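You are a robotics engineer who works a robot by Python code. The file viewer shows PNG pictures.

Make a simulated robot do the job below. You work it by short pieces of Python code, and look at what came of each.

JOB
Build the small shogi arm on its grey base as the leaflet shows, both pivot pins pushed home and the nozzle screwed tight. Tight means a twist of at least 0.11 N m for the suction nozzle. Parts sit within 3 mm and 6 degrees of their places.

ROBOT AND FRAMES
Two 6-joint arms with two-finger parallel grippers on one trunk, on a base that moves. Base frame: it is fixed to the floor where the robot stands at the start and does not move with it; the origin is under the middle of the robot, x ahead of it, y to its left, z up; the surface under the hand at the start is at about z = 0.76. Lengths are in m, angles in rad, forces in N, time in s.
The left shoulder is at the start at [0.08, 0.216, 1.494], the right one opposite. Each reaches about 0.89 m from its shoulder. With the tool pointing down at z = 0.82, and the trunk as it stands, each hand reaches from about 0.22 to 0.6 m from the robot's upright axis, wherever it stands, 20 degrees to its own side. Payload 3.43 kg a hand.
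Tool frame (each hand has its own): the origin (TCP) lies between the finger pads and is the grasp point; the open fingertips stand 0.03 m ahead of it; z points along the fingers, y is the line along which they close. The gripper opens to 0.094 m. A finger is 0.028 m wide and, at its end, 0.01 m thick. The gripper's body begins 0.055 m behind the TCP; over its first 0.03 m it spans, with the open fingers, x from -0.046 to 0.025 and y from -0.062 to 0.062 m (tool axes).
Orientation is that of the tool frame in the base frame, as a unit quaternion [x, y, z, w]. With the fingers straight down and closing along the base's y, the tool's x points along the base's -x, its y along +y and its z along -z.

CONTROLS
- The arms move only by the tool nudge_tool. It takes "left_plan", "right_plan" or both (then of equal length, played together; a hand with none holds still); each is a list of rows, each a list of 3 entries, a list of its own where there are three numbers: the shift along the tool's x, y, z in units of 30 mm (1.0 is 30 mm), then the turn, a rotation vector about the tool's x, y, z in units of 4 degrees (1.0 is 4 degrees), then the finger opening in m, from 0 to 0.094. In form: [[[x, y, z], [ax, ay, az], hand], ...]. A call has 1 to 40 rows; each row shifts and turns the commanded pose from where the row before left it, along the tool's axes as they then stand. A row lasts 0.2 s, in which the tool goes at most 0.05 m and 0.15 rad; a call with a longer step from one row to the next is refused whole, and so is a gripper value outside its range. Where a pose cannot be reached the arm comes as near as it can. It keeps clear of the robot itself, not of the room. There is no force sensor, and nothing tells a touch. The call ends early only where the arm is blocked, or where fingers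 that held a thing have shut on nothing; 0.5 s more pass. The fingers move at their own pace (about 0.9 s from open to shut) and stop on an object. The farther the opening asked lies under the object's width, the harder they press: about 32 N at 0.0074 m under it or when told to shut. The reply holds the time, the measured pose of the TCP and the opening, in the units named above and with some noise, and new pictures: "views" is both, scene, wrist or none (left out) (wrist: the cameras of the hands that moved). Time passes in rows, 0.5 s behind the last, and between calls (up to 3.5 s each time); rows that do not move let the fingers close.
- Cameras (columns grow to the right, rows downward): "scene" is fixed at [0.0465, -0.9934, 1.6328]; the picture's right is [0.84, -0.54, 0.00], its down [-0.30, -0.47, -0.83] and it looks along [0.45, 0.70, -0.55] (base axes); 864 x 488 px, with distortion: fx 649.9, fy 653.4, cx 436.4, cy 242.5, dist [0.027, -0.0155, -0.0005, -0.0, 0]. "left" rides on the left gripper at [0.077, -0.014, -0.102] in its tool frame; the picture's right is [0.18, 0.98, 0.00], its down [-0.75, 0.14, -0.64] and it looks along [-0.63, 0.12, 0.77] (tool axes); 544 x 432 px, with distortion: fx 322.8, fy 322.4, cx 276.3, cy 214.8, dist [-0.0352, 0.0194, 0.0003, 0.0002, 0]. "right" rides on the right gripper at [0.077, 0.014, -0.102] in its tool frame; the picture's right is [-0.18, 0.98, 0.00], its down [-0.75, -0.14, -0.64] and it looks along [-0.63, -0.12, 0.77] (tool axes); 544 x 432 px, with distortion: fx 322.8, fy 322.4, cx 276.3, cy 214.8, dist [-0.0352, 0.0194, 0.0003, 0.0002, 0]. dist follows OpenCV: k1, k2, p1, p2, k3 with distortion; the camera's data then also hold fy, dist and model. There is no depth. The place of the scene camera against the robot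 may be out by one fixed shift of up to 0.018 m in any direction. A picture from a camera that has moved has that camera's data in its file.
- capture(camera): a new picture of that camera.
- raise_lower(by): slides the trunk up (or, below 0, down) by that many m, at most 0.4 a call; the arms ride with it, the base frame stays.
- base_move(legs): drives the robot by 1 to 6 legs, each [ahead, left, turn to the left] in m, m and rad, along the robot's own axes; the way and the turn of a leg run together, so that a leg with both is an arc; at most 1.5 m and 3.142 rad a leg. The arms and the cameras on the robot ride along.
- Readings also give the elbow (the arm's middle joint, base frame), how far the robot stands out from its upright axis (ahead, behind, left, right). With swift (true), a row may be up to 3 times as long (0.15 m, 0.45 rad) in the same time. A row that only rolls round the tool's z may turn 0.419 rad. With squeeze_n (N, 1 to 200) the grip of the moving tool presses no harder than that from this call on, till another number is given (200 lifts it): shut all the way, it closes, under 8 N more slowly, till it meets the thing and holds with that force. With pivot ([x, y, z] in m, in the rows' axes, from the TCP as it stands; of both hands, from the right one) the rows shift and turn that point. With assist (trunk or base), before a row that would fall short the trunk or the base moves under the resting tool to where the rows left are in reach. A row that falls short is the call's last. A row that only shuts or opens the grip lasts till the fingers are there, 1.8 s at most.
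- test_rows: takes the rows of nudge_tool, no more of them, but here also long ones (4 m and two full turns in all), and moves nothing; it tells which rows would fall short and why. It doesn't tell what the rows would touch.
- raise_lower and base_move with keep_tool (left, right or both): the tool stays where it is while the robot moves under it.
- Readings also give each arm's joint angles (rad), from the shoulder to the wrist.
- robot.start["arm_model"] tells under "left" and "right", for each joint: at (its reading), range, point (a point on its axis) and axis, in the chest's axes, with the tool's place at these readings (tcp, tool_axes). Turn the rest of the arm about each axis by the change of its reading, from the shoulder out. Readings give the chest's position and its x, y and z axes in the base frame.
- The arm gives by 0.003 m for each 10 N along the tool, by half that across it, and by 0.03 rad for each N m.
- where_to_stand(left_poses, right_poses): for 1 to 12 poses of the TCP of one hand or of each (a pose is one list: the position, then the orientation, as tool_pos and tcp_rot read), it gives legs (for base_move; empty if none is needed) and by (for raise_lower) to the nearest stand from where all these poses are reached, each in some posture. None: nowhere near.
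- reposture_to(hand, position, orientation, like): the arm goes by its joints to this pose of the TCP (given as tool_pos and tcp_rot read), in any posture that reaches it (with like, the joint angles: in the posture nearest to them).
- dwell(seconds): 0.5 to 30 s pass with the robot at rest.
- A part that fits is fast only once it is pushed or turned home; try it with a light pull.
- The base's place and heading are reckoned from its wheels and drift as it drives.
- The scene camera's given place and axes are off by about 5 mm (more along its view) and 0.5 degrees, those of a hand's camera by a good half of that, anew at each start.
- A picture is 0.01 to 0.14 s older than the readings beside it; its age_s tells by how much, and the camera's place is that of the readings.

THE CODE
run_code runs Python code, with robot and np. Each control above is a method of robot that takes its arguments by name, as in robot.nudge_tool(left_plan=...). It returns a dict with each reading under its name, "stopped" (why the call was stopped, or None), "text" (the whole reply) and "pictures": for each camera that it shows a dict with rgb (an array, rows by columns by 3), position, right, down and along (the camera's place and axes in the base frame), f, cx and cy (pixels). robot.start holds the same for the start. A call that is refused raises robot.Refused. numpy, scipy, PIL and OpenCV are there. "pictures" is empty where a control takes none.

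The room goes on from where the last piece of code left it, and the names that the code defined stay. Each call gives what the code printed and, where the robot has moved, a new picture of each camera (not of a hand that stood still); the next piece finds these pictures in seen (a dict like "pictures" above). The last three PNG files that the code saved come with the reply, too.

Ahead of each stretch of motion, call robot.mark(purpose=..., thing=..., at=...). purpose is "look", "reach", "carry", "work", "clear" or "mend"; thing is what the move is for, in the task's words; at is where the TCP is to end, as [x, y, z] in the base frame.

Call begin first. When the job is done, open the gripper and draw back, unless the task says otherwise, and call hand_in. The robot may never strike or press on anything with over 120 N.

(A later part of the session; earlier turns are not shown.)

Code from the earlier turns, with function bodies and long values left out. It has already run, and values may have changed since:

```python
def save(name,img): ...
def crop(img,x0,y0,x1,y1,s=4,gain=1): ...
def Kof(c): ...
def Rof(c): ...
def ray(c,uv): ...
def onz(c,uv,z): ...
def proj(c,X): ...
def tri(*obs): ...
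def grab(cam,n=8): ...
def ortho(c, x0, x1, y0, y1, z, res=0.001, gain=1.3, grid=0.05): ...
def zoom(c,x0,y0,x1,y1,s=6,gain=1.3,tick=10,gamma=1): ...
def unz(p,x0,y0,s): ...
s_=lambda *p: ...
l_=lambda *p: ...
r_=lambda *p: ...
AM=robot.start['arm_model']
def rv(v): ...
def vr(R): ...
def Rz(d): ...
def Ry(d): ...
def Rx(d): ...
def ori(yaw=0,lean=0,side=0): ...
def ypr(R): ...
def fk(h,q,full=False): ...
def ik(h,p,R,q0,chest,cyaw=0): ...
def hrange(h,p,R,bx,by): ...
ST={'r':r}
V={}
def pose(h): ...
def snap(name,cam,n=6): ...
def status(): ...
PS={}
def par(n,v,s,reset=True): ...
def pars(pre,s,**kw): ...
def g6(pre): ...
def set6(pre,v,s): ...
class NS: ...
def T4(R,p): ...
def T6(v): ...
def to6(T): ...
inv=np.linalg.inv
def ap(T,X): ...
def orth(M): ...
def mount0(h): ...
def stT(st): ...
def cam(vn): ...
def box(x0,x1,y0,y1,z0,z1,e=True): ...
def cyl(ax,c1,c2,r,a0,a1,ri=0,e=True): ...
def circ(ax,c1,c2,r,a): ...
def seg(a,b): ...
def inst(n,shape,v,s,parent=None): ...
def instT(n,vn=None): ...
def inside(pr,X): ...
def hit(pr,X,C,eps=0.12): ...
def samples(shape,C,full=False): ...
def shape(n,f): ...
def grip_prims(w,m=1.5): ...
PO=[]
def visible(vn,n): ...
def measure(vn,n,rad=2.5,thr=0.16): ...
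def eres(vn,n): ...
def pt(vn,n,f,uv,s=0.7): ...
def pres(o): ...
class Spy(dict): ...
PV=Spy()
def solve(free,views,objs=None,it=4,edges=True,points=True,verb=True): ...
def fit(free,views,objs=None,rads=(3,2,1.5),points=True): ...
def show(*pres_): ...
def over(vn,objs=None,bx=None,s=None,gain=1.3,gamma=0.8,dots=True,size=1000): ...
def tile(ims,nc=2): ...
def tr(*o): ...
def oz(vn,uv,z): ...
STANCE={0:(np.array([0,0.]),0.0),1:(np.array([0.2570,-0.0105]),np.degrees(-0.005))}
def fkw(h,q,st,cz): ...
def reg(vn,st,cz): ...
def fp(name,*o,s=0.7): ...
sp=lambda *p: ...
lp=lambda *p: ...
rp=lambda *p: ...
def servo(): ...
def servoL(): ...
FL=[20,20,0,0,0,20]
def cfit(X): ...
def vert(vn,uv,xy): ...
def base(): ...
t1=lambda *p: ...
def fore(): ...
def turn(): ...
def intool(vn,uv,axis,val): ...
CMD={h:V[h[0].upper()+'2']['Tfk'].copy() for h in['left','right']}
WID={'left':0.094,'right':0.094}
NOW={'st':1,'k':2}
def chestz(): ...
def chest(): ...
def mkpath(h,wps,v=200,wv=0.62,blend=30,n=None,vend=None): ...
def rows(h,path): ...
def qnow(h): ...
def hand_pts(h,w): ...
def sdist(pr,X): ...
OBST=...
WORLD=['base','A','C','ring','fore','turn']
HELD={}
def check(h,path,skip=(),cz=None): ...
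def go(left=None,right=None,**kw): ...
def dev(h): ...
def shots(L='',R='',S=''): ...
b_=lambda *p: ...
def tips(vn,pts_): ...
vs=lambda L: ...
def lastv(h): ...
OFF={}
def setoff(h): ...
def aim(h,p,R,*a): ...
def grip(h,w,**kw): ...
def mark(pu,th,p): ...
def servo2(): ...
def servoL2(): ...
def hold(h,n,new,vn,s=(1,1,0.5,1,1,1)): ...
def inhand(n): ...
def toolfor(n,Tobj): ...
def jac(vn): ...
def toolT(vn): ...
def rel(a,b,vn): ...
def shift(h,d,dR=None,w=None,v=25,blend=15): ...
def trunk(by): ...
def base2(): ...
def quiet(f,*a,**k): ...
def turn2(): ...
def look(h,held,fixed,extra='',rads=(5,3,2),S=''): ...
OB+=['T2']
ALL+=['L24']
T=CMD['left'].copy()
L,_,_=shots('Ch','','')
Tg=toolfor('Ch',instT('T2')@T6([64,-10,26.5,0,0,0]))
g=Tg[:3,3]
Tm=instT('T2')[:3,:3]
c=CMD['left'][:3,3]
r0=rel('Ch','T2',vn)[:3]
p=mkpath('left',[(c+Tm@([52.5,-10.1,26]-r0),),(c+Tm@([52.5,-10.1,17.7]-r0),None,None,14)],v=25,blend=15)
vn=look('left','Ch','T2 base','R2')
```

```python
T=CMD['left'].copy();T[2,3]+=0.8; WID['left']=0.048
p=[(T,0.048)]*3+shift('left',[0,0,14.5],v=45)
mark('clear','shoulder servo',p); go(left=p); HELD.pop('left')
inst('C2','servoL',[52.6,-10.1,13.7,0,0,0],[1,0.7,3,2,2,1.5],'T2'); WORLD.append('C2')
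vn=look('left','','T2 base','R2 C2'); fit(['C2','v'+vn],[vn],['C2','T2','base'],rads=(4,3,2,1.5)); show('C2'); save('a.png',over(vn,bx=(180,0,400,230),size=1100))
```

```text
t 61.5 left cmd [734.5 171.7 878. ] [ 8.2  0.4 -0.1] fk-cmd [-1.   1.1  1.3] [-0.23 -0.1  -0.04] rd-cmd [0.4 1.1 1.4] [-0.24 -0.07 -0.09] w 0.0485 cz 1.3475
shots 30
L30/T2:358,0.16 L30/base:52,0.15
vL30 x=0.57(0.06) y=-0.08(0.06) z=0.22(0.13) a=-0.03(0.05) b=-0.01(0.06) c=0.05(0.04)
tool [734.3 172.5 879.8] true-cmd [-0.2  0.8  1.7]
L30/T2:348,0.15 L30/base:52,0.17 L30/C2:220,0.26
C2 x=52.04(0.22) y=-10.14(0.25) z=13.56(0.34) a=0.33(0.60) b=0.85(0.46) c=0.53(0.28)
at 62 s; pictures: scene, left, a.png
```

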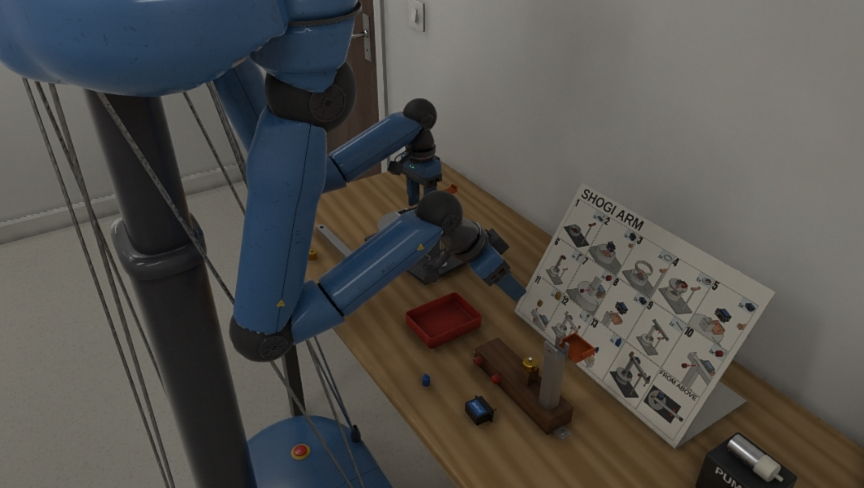

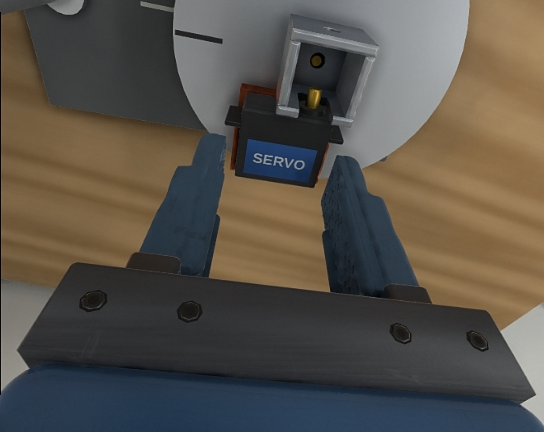

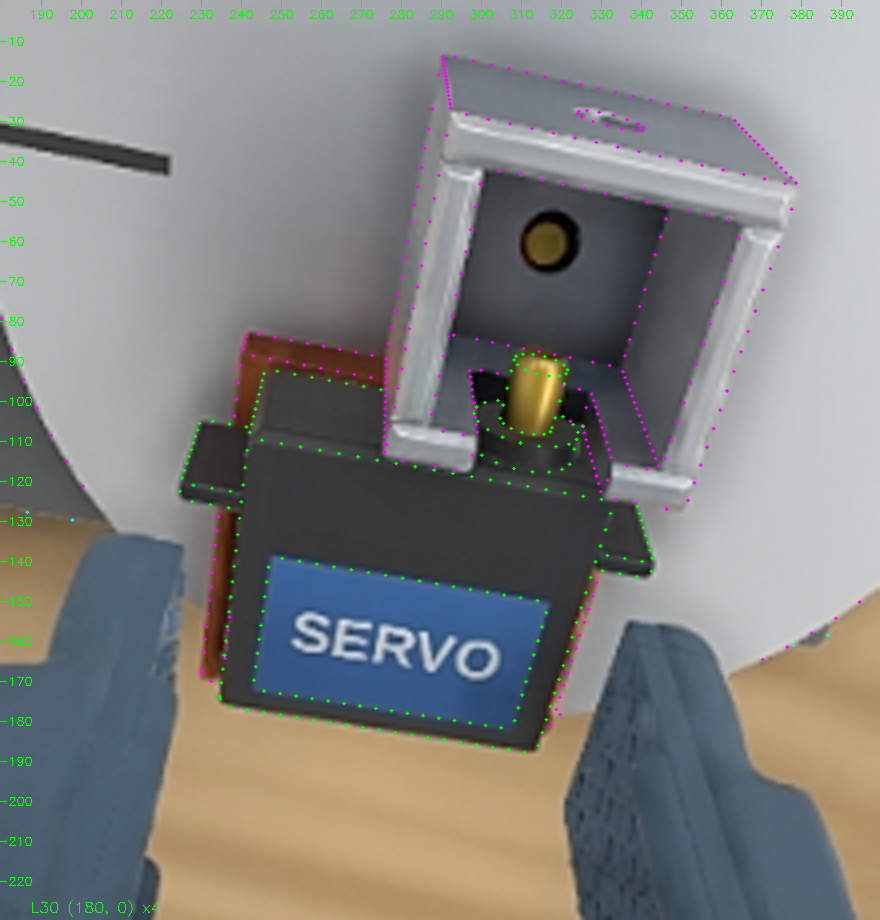

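```python
c=CMD['left'][:3,3].copy()
p=mkpath('left',[(c+Tm@[-5,0,0],None,0.02,12),(c+Tm@[-5,0,-7],None,None,14)],blend=15); check('left',p)
mark('work','shoulder servo',p); go(left=p)
vn=look('left','','T2 base','R2 C2'); fit(['C2','v'+vn],[vn],['C2','T2','base'],rads=(3,2,1.5)); show('C2'); print(to6(inv(instT('T2'))@toolT(vn)))
```

```text
left 6 rows; joint margin 0.04 at (row,j) (1, 6) dq 0.01 q [-0.08  0.13  0.    1.82  0.   -1.94  0.23] near: {('fing', 'T2'): (3.3, 5), ('fing', 'C2'): (-7.9, 5), ('fing', 'R2'): (26.8, 5)}
t 63.2 left cmd [729.6 171.  871. ] [ 8.2  0.4 -0.1] fk-cmd [0.7 1.  5.6] [ 0.14 -0.08  0.  ] rd-cmd [-0.4  2.   4.9] [ 0.22 -0.15  0.14] w 0.0313 cz 1.3475
shots 31
L31/T2:322,0.14 L31/base:60,0.20
vL31 x=-1.31(0.06) y=0.45(0.07) z=0.45(0.13) a=-0.01(0.05) b=0.02(0.06) c=0.02(0.05)
tool [729.1 172.3 877.3] true-cmd [-0.4  1.3  6.3]
L31/T2:322,0.14 L31/base:60,0.20 L31/C2:138,0.29
C2 x=52.17(0.27) y=-10.26(0.30) z=12.98(0.43) a=0.38(0.74) b=1.41(0.45) c=0.37(0.37)
[  38.0723  -10.1662   62.212  -179.913     0.5125 -179.9348]
at 64 s; pictures: scene, left
```

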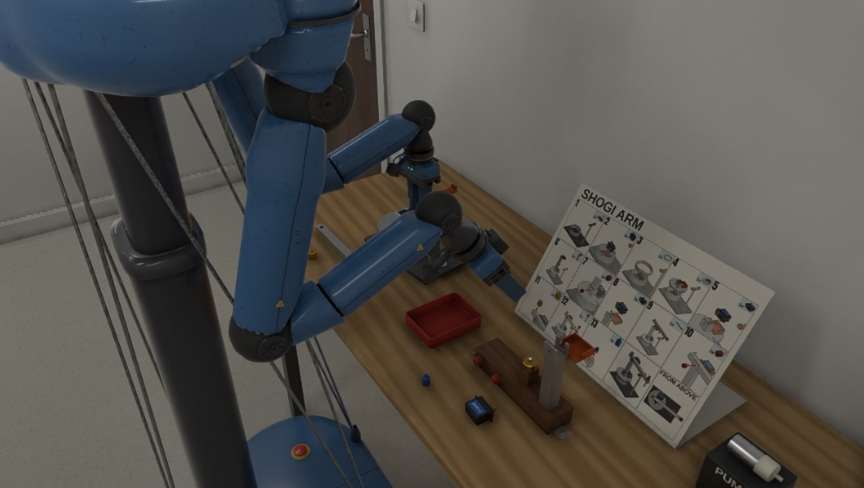

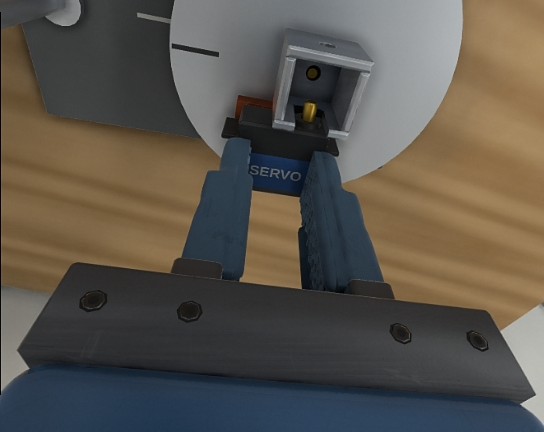

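```python
save('a.png',tile([zoom(V['S0'],462,322,612,442,9,1.9,10,0.85)]))
save('b.png',tile([zoom(V['R0'],0,200,110,350,6,1.5,10,0.8),zoom(V['R9'],0,100,90,210,7,1.7,10,0.8),zoom(V['R18'],0,0,110,260,4,1.7,10,0.8),zoom(V['R16'],0,20,110,330,3,1.7,10,0.8),zoom(V['R3'],80,120,220,320,4,1.7,10,0.8)],2))
```

```text
at 64 s; pictures: a.png
```

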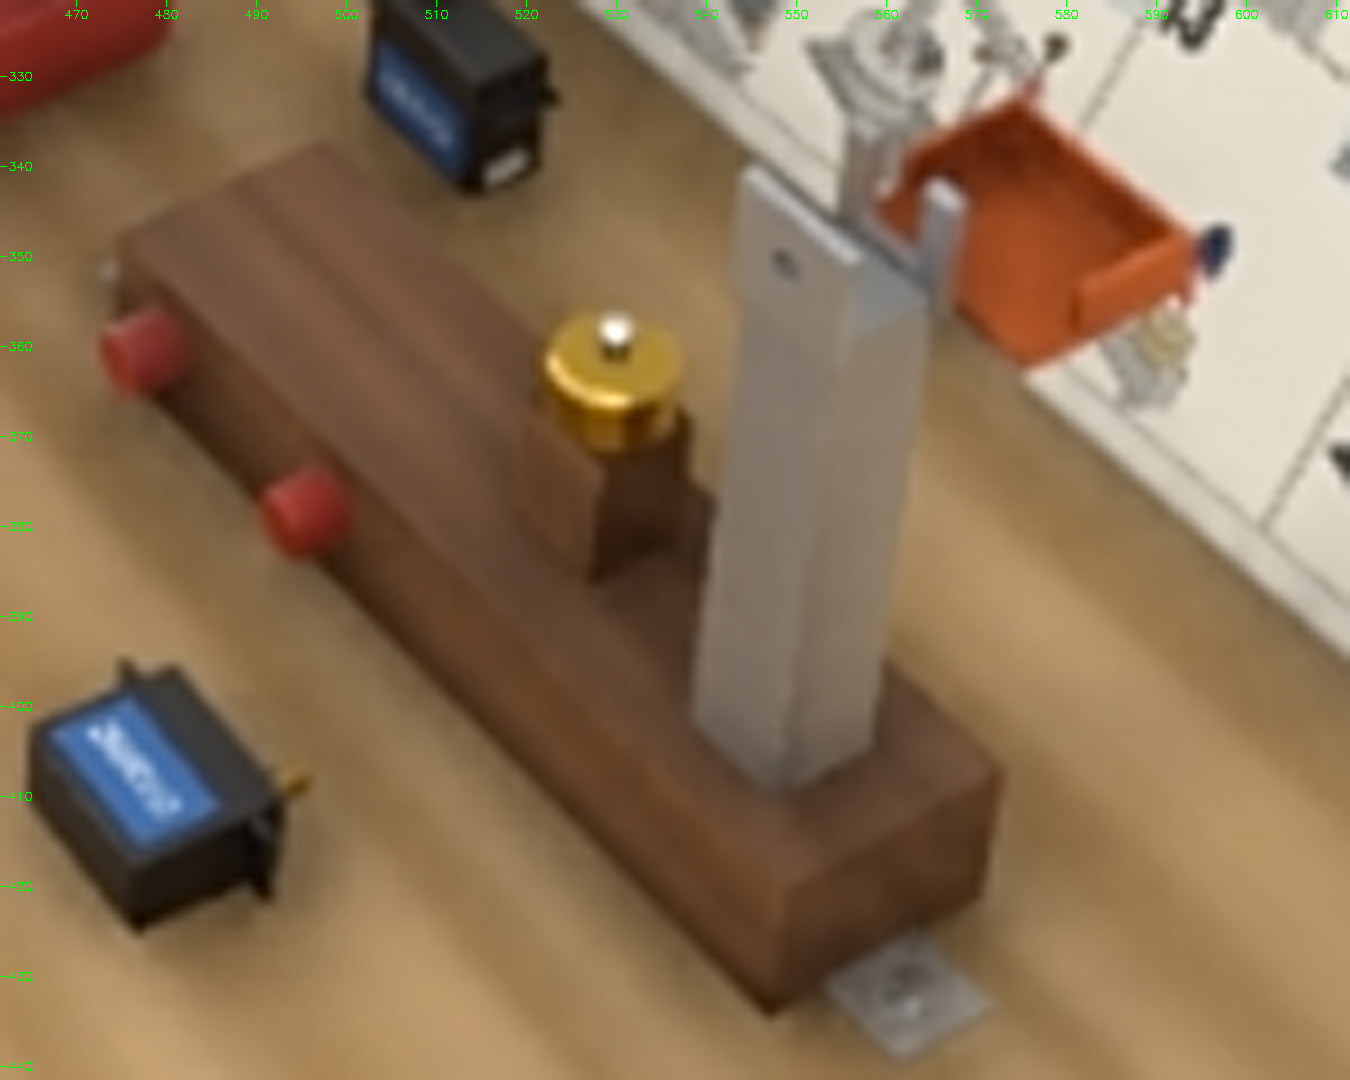

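View /workdir/runs/start0/b.png

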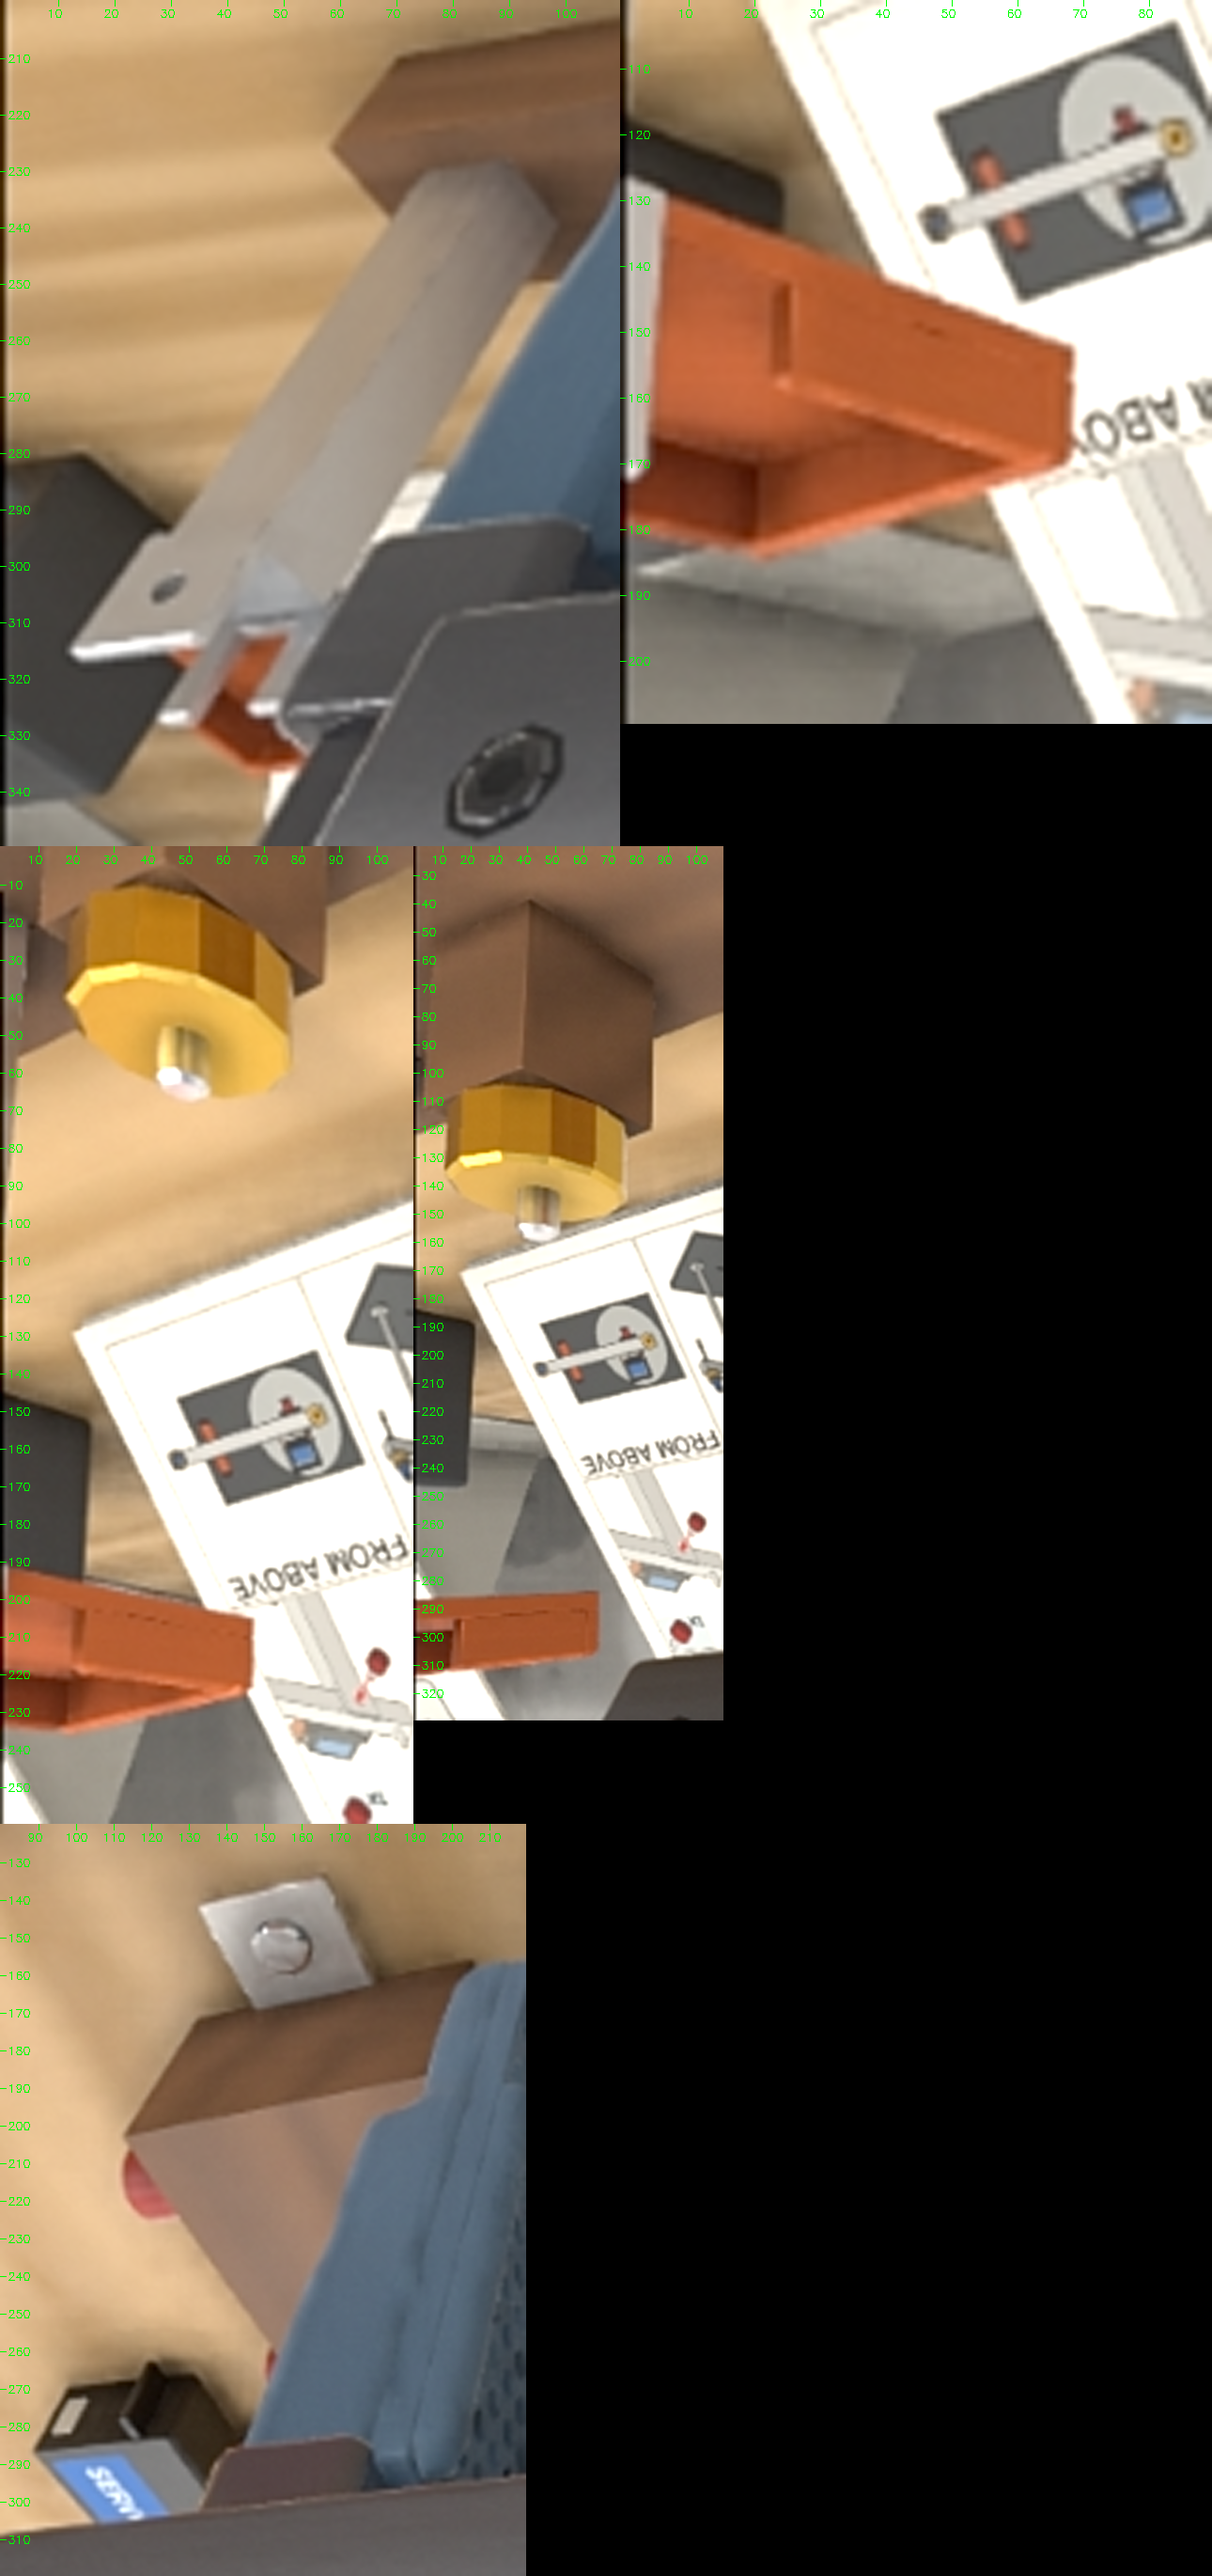

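```python
a_=lambda *p:unz(p,462,322,9)
print('stud top',tr('S0',a_(617,325),'R18',(48.5,62.5),'R16',(44,156)),'ped',tr('R18',(86,35),'R16',(85,121)),tr('R9',(68.5,152),'R18',(67,205),'R16',(65.5,284)))
print('rack',oz('S0',[a_(785,885),a_(1003,765),a_(320,140),a_(118,240)],796),oz('R3',(112.5,202.7),796),tr('R3',(112.5,202.7),'S0',a_(118,240)))
print('post',oz('S0',[a_(787,795),a_(693,718),a_(876,745)],796),'ped',oz('S0',[a_(592,583)],796),[round(PV['pfork.'+k],1) for k in 'xyz'],tr('S0',a_(850,265),'R0',(12.3,315)),tr('S0',a_(745,175),'R0',(34,312.5)),tr('S0',a_(950,200),'R0',(28,326.7)))
def ox(vn,uv,x):
    c=cam(vn);d=ray(c,uv);p=c['position'];return (p+d*(x-p[0])/d[0]).round(1)
print('pins',[ox('S0',a_(*u),x) for u in[(130,360),(292,520)] for x in(586,590)])
print('B',oz('R0',[(78,155.5),(105,151.5),(119,174),(91,178)],782.5),'noz',[round(PV['pnoz.'+k],1) for k in 'xyz'],'w',[round(PV['pw.'+k],1) for k in 'xyz'])
```

```text
stud top (array([ 631.1, -364.4,  851.5]), np.float64(1.5)) ped (array([ 638.7, -347.7,  834.3]), np.float64(1.1)) (array([ 678.9, -408.7,  910.2]), np.float64(0.7))
rack [[ 605.3 -452.8  796. ]
 [ 659.5 -452.3  796. ]
 [ 654.7 -242.8  796. ]
 [ 600.  -245.3  796. ]] [ 597.9 -246.2  796. ] (array([ 599.1, -245.8,  797. ]), np.float64(0.7))
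post [[ 619.8 -436.3  796. ]
 [ 617.1 -412.1  796. ]
 [ 642.3 -435.8  796. ]] ped [ 622.8 -374.6  796. ] [np.float64(612.9), np.float64(-424.2), np.float64(923.7)] (array([ 614.4, -439.1,  935. ]), np.float64(0.4)) (array([ 613.9, -411.6,  935.2]), np.float64(0.5)) (array([ 638.6, -437.2,  936.1]), np.float64(0.3))
pins [array([ 586., -270.,  789.]), array([ 590. , -264.7,  782.6]), array([ 586. , -326. ,  791.2]), array([ 590. , -321.2,  784.9])]
B [[ 513.7 -374.4  782.5]
 [ 515.1 -338.3  782.5]
 [ 548.4 -337.4  782.5]
 [ 547.1 -376.7  782.5]] noz [np.float64(490.9), np.float64(-244.7), np.float64(782.7)] w [np.float64(475.6), np.float64(244.3), np.float64(779.2)]
at 64 s; pictures: none, as the robot has not moved
```

```python
pars('rk',3,hx=27.5,hy=104,h=33.5,ty=-16,tx=2,tw=11,th=70)
def rack():
    s=NS('rk');return [box(-s.hx,s.hx,-s.hy,s.hy,0,s.h),box(s.tx-s.tw,s.tx+s.tw,s.ty-s.tw,s.ty+s.tw,s.h,s.th)]
shape('rack',rack); inst('rack','rack',[629.5,-348.5,0,0,0,1.5],FL,'table')
pars('up',1.5,w=12,L=(150,10),ft=10,fo=14.5,fi=11,fb=13,fh=12,sl=7,px0=16,px1=55,pxi=52,pxw=29,py=-10,pl=23.3,pil=20.5,pb=-16,pf=-10.2,ph=-1,hr=3.2)
def upper():
    s=NS('up')
    o=[box(-s.w,s.w,-s.w,s.w,-s.L,-s.ft),box(-s.fo,-s.fi,-s.w,s.w,-s.fb,s.fh),circ('x',0,0,s.hr,-s.fo),box(s.px0,s.px1,s.py-s.pl,s.py+s.pl,s.pb,s.pf),box(s.pxi,s.px1,s.py-s.pl,s.py+s.pl,s.pf,s.ph)]
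    for k in(-1,1): o+=[box(s.fi,s.fo,k*s.sl,k*s.w,-s.fb,s.fh),box(s.pxw,s.pxi,s.py+k*s.pil,s.py+k*s.pl,s.pf,s.ph)]
    return o
shape('upper',upper); inst('U','upper',[627.5,-424,160.5,0,0,1.5],[20,20,20,.5,.5,3],'table')
pars('tb',1.5,R=11.5,h=10,sr=3,sh=18,r=4,L=(60,15))
def tube():
    s=NS('tb');return [cyl('z',0,0,s.R,0,s.h),cyl('z',0,0,s.sr,s.h,s.sh),cyl('z',0,0,s.r,-s.L,0)]
shape('tube',tube); inst('tube','tube',[631,-364,71,0,0,0],[20,20,20,0,0,0],'table')
pars('pn',1.5,R=7.5,h=(14,3),r=2.5,L=(22,8))
def pin():
    s=NS('pn');return [cyl('x',0,0,s.R,-s.h,0),cyl('x',0,0,s.r,0,s.L)]
shape('pin',pin); inst('P1','pin',[-27.5,82,23,0,0,0],[.3,5,5,0,0,0],'rack'); inst('P2','pin',[-27.5,28,23,0,0,0],[.3,5,5,0,0,0],'rack')
inst('B','servoL',[514,-356.8,0,0,0,179],FL,'table')
pars('nz',2,R=7,h=16,r=3.7,H=21); shape('noz',lambda:[cyl('z',0,0,PV['nz.R'],0,PV['nz.h']),cyl('z',0,0,PV['nz.r'],PV['nz.h'],PV['nz.H'])]); inst('N','noz',[491,-244.7,0,0,0,0],[20,20,0,0,0,0],'table')
pars('wt',2,R=11,h=17,r=3); shape('wt',lambda:[cyl('z',0,0,PV['wt.R'],0,PV['wt.h'],PV['wt.r'])]); inst('W','wt',[475.6,244.3,0,0,0,0],[20,20,0,0,0,0],'table')
for vn,o in dict(S0='rack U tube P1 P2 B N W',R0='rack U B N',R1='rack',R2='rack',R3='rack P1 B',R4='rack P1',R9='U',R16='U tube rack',R18='U tube rack',L0='W').items(): V[vn]['objs']+=o.split()
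ALL+=['R9','R16','R18']; NEW=['rack','U','tube','P1','P2','B','N','W']
n0=len(PO)
pt('S0','tube',lambda:[0,0,PV['tb.sh']],a_(617,325));pt('R18','tube',lambda:[0,0,PV['tb.sh']],(48.5,62.5));pt('R16','tube',lambda:[0,0,PV['tb.sh']],(44,156))
f=lambda:[PV['up.px1'],PV['up.py']+PV['up.pl'],PV['up.pb']]
pt('R9','U',f,(68.5,152));pt('R18','U',f,(67,205));pt('R16','U',f,(65.5,284))
f=lambda:[-PV['up.fo'],0,0]; pt('S0','U',f,a_(786,263));pt('R0','U',f,(29.3,304))
f=lambda:[PV['rk.tx']+PV['rk.tw'],PV['rk.ty']+PV['rk.tw'],PV['rk.th']]; pt('R18','rack',f,(86,35));pt('R16','rack',f,(85,121))
pt('R16','rack',lambda:[PV['rk.tx']-PV['rk.tw'],PV['rk.ty']+PV['rk.tw'],PV['rk.h']],(41,38))
NS_=['rk','up','tb','pn','nz','wt']
solve(NEW+NS_+vs(['R9','R16','R18']),ALL,NEW)
fit(NEW+NS_+vs(['R9','R16','R18']),ALL,NEW,rads=(5,4,3,2,1.5)); show(*NEW,*NS_)
save('a.png',tile([over('S0',NEW[:-1],size=1000,gain=1.8),over('R0',NEW[:2]+['B','N'],size=800),over('R16',size=700),over('R18',size=700),over('R9',size=500)],3))
```

```text
L0/W:83,0.08 R0/rack:84,0.47 R0/U:71,0.25 R0/B:235,0.16 R0/N:76,0.19 S0/rack:206,0.59 S0/U:475,0.33 S0/tube:92,0.24 S0/P1:42,0.53 S0/P2:51,0.28 S0/B:235,0.25 S0/N:71,0.17 S0/W:105,0.13 R1/rack:43,0.76 R2/rack:11,0.62 R3/rack:56,0.57 R3/B:82,0.48 R4/rack:44,0.59 R4/P1:6,0.60 R9/U:142,0.16 R16/U:35,0.16 R16/tube:83,0.25 R16/rack:70,0.28 R18/U:125,0.35 R18/tube:79,0.32 R18/rack:30,0.28
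rack x=630.57(0.25) y=-347.16(0.23) c=11.78(0.17)
U x=627.32(0.26) y=-424.61(0.27) z=161.08(0.45) a=-0.06(0.17) b=-0.09(0.17) c=0.65(0.38)
tube x=631.37(0.23) y=-364.47(0.25) z=68.57(0.31)
P1 x=-27.47(0.29) y=83.52(0.95) z=26.91(1.05)
P2 x=-27.50(0.30) y=32.22(0.81) z=25.75(1.09)
B x=513.98(0.10) y=-355.34(0.16) c=177.43(0.31)
N x=491.28(0.20) y=-244.44(0.21)
W x=475.59(0.17) y=244.10(0.15)
rk hx=23.25(0.27) hy=105.45(0.23) h=34.74(0.30) ty=-14.50(0.41) tx=-1.35(0.29) tw=10.51(0.07) th=69.83(0.32)
up w=11.87(0.12) L=148.28(1.82) ft=11.10(0.98) fo=14.36(0.35) fi=10.42(0.41) fb=13.82(0.90) fh=11.63(0.63) sl=7.25(0.50) px0=15.03(0.40) px1=54.40(0.34) pxi=51.11(0.35) pxw=27.36(0.38) py=-10.12(0.36) pl=22.92(0.23) pil=20.08(0.27) pb=-14.66(0.50) pf=-10.59(0.50) ph=-1.20(0.50) hr=2.82(0.60)
tb R=12.96(0.08) h=11.97(0.21) sr=2.79(0.10) sh=19.68(0.24) r=4.00(1.50) L=60.00(15.00)
pn R=6.49(0.34) h=12.10(0.84) r=2.50(1.50) L=22.00(8.00)
nz R=7.22(0.15) h=15.44(0.54) r=3.12(0.26) H=21.32(0.71)
wt R=11.90(0.17) h=17.11(0.44) r=3.25(0.13)
at 64 s; pictures: a.png
```

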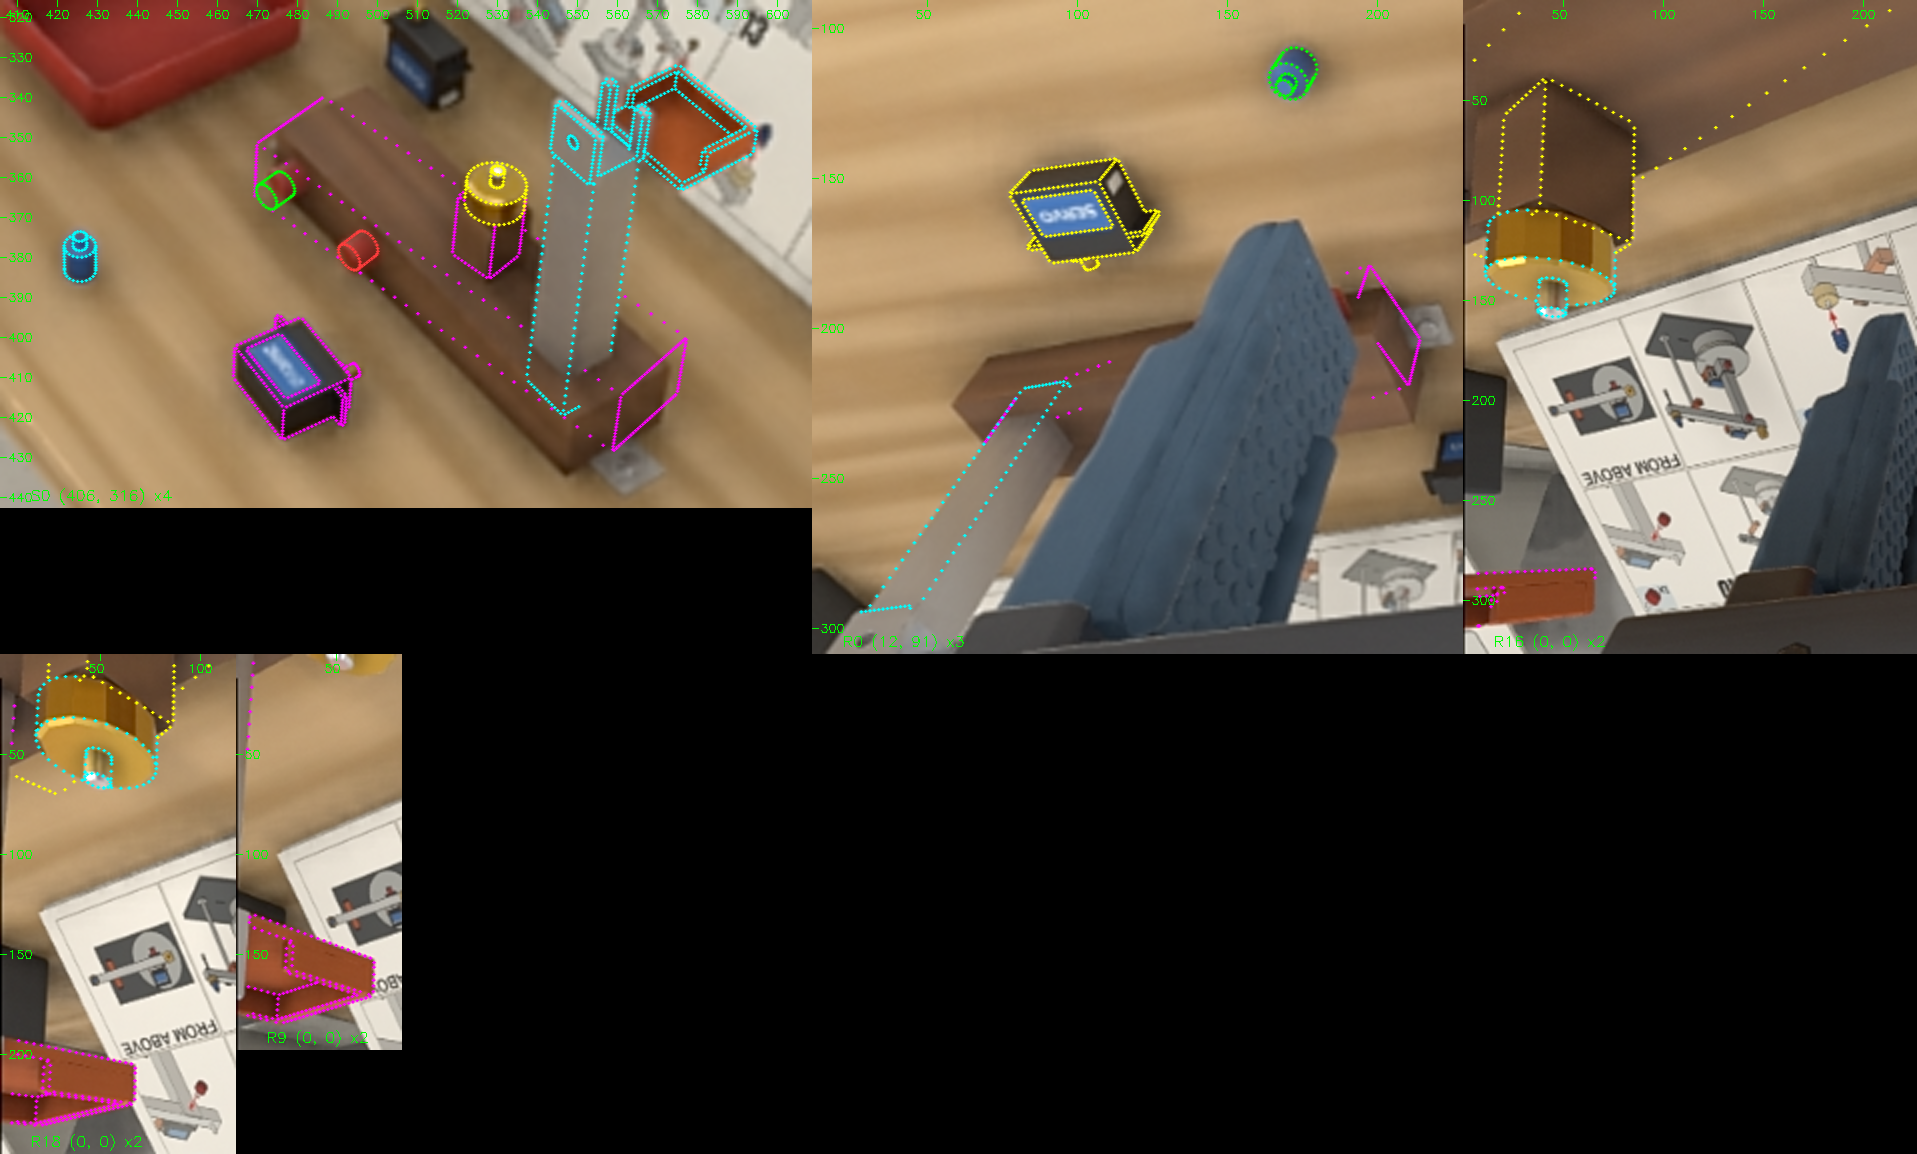

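```python
del PO[-3:]
pars('rk',3,hx=27.5,hy=104,h=34,ty=-16,tx=(2,2),tw=11,twy=13,th=69)
def rack():
    s=NS('rk');return [box(-s.hx,s.hx,-s.hy,s.hy,0,s.h),box(s.tx-s.tw,s.tx+s.tw,s.ty-s.twy,s.ty+s.twy,s.h,s.th)]
shape('rack',rack); inst('rack','rack',[629.5,-348.5,0,0,0,1.5],FL,'table')
k_=NS('rk')
for uv,sx,sy in[((785,885),-1,-1),((1003,765),1,-1),((320,140),1,1),((118,240),-1,1)]: pt('S0','rack',lambda sx=sx,sy=sy:[sx*k_.hx,sy*k_.hy,k_.h],a_(*uv))
pt('R3','rack',lambda:[-k_.hx,k_.hy,k_.h],(112.5,202.7));pt('R0','rack',lambda:[-k_.hx,-k_.hy,k_.h],(58.5,225.7))
f=lambda:[k_.tx+k_.tw,k_.ty+k_.twy,k_.th]; pt('R18','rack',f,(86,35));pt('R16','rack',f,(85,121));pt('R16','rack',lambda:[k_.tx-k_.tw,k_.ty+k_.twy,k_.h],(41,38));pt('S0','rack',lambda:[k_.tx-k_.tw,k_.ty-k_.twy,k_.h],a_(592,583))
solve(['rack','rk'],ALL,['rack'],edges=False)
pars('pn',1.5,R=7.5,h=(14,3),r=2.5,L=(22,8)); inst('P1','pin',[-27.5,82,23,0,0,0],[1,5,5,0,0,0],'rack'); inst('P2','pin',[-27.5,28,23,0,0,0],[1,5,5,0,0,0],'rack')
quiet(fit,NEW+NS_+vs(['R9','R16','R18']),ALL,NEW,rads=(3,2,1.5)); show('rack','rk','P1','P2','pn','U','tube')
OB+=NEW+NS_+['C2']; OBST.pop('rack'); WORLD+=NEW
save('a.png',tile([over('S0',NEW[:5],size=1000,gain=1.8),over('R3',['rack','P1'],size=700)]))
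c=CMD['left'][:3,3].copy(); WID['left']=0.0315
p=mkpath('left',[(c+[4,2,17],ori(8,2),0.034,70),([735,250,905],ori(-10,15)),([715,335,900],ori(-35,28),0.042)],blend=30); check('left',p)
for n,h,pp,R in [('U pre','right',[.565,-.424,.87],ori(0,40)),('U','right',[.612,-.424,.85],ori(0,40)),('U in','right',[.675,.174,.89],ori(8,40)),('U up','right',[.675,.174,.94],ori(8,40)),('pin out','right',[.545,-.32,.80],ori(1,35)),('pin1','right',[.66,.171,.855],ori(8,35)),('B','right',[.733,.172,1.0],ori(8)),('fore','left',[.7,.12,1.025],ori(-82)),('wt','left',[.686,.209,1.03],ori(0)),('tube','right',[.719,-.024,1.075],ori(98))]:
    q,e,mg=ik(h,pp,R,AM[h]['at'],np.array([.167,-.0105,1.3475])); print(n,hrange(h,pp,R,.167,-.0105),q.round(2),fk(h,q,True)[2][3].round(2))
```

```text
rack x=628.69(0.09) y=-349.45(0.11) c=1.05(0.07)
rk hx=27.55(0.09) hy=105.00(0.11) h=35.38(0.13) ty=-15.24(0.24) tx=2.58(0.15) tw=11.90(0.07) th=67.28(0.20) twy=11.93(0.12)
P1 x=-27.89(0.57) y=85.91(0.33) z=20.91(0.38)
P2 x=-27.69(0.94) y=30.09(1.34) z=21.40(1.69)
pn R=7.26(0.27) h=12.31(0.65) r=2.50(1.50) L=22.00(8.00)
U x=627.35(0.26) y=-424.57(0.26) z=161.10(0.45) a=-0.09(0.17) b=-0.10(0.17) c=0.63(0.38)
tube x=631.49(0.20) y=-364.57(0.23) z=68.53(0.25)
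left 10 rows; joint margin 0.05 at (row,j) (1, 6) dq 0.18 q [ 0.56  0.02  0.    1.96  0.46 -1.76 -1.03] near: {('fing', 'T2'): (7.7, 0), ('fing', 'C2'): (-3.3, 0)}
U pre (np.float64(1.15), np.float64(1.5)) [ 0.82 -0.23  0.    2.04  0.5  -1.33 -0.82] [ 0.05 -0.18 -0.36]
U (np.float64(1.11), np.float64(1.5)) [ 0.7  -0.14  0.    1.9   0.46 -1.23 -0.74] [ 0.07 -0.21 -0.36]
U in (np.float64(1.04), np.float64(1.5)) [-0.91  0.37  0.    1.39 -0.49 -1.26  0.8 ] [ 0.18 -0.09 -0.32]
U up (np.float64(1.09), np.float64(1.5)) [-0.91  0.39  0.    1.52 -0.47 -1.39  0.73] [ 0.19 -0.08 -0.32]
pin out (np.float64(1.16), np.float64(1.5)) [ 0.49 -0.42  0.    2.    0.32 -1.06 -0.59] [-0.02 -0.16 -0.35]
pin1 (np.float64(1.06), np.float64(1.49)) [-0.91  0.36  0.    1.33 -0.43 -1.25  0.81] [ 0.18 -0.09 -0.33]
B (np.float64(1.29), np.float64(1.44)) [-0.69  0.93  0.    0.9   0.   -1.83  0.55] [ 0.32 -0.02 -0.19]
fore (np.float64(1.48), np.float64(1.5)) [-0.19  0.48  0.    1.82  0.   -2.31 -1.25] [ 0.28  0.18 -0.3 ]
wt (np.float64(1.49), np.float64(1.5)) [ 0.01  0.44  0.    1.91  0.   -2.36 -0.01] [ 0.27  0.22 -0.31]
tube (np.float64(1.5), np.float64(1.5)) [-0.4   0.68  0.    1.64  0.   -2.33 -1.31] [ 0.32 -0.11 -0.26]
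at 64 s; pictures: a.png
```

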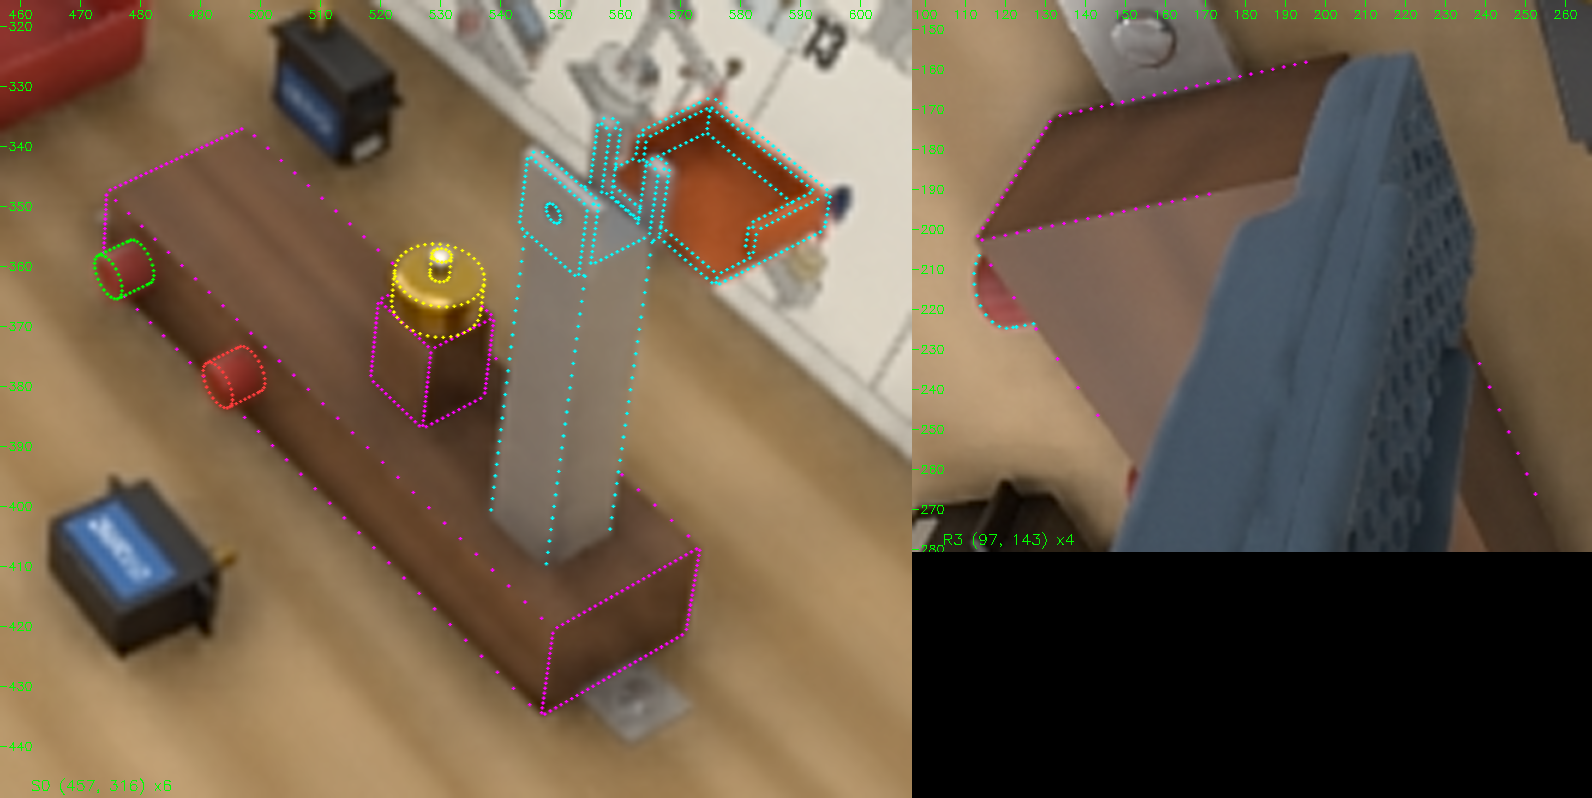

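```python
mark('clear','shoulder servo',p); go(left=p)
mark('reach','upper arm',[560,-255,948])
b0=np.array(ST['r']['robot x, y, heading'])
ST['r']=robot.base_move(legs=[[-0.09,0,0]]); status(); print(ST['r']['chest axes'])
def newstance(k):
    r=ST['r']; ca=np.array(r['chest axes']); STANCE[k]=(np.array(r['chest position'][:2]),np.degrees(ca[0,1])); o=NOW['st']
    D=T4(Rz(STANCE[k][1]),np.r_[STANCE[k][0],0]*1000)@inv(T4(Rz(STANCE[o][1]),np.r_[STANCE[o][0],0]*1000))
    NOW['st']=k; pars('st%d'%k,3,x=0,y=0,c=(0,0.3))
    for h in CMD: CMD[h]=D@CMD[h]; dev(h)
newstance(2)
L,R,S_=shots('base T2 R2 C2','rack tube P1 P2','base T2 R2 C2'); fit(['st2'],[L],rads=(5,3,2,1.5)); show('st2')
save('a.png',tile([over(L,size=1100),over(R,size=900)],1))
```

```text
t 66.3 left cmd [715. 335. 900.] [-35.  28.  -0.] fk-cmd [-1.4  1.   1.7] [-0.1  -0.13  0.15] rd-cmd [-1.3  0.  -0.5] [-0.28 -0.16  0.3 ] w 0.0425 cz 1.3475
t 68.0 stopped None base [0.1679, -0.0093, -0.006] chest [0.1679, -0.0102, 1.3465]
  left [0.6274 0.3357 0.9003] ypr [-34.81  28.27   0.01] w 0.0425 q [0.567, 0.023, 0.0, 1.969, 0.459, -1.765, -1.026]
  right [ 0.5624 -0.2552  0.9471] ypr [-10.12  38.3    0.24] w 0.0485 q [0.031, -0.417, 0.0, 2.443, -0.086, -1.365, 0.129]
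[[1.0, -0.0072, -0.0001], [0.0072, 1.0, 0.0], [0.0001, 0.0, 1.0]]
t 68.0 left cmd [626.7 334.3 900. ] [-35.1  28.    0. ] fk-cmd [-1.4  1.   1.7] [-0.15 -0.1   0.25] rd-cmd [0.7 1.4 0.3] [-0.15 -0.23  0.31] w 0.0425 cz 1.3475
t 68.0 right cmd [ 560.4 -255.6  948. ] [-10.1  38.   -0. ] fk-cmd [-1.1 -0.1 -1.4] [ 0.1  -0.21 -0.05] rd-cmd [ 2.   0.4 -0.9] [ 0.18 -0.34  0.01] w 0.0485 cz 1.3475
shots 32
L32/base:234,0.30 L32/T2:254,0.17 L32/R2:27,0.06 L32/C2:16,0.30
st2 x=0.88(0.10) y=-0.12(0.10) c=0.10(0.07)
at 68 s; pictures: scene, right, left, a.png
```

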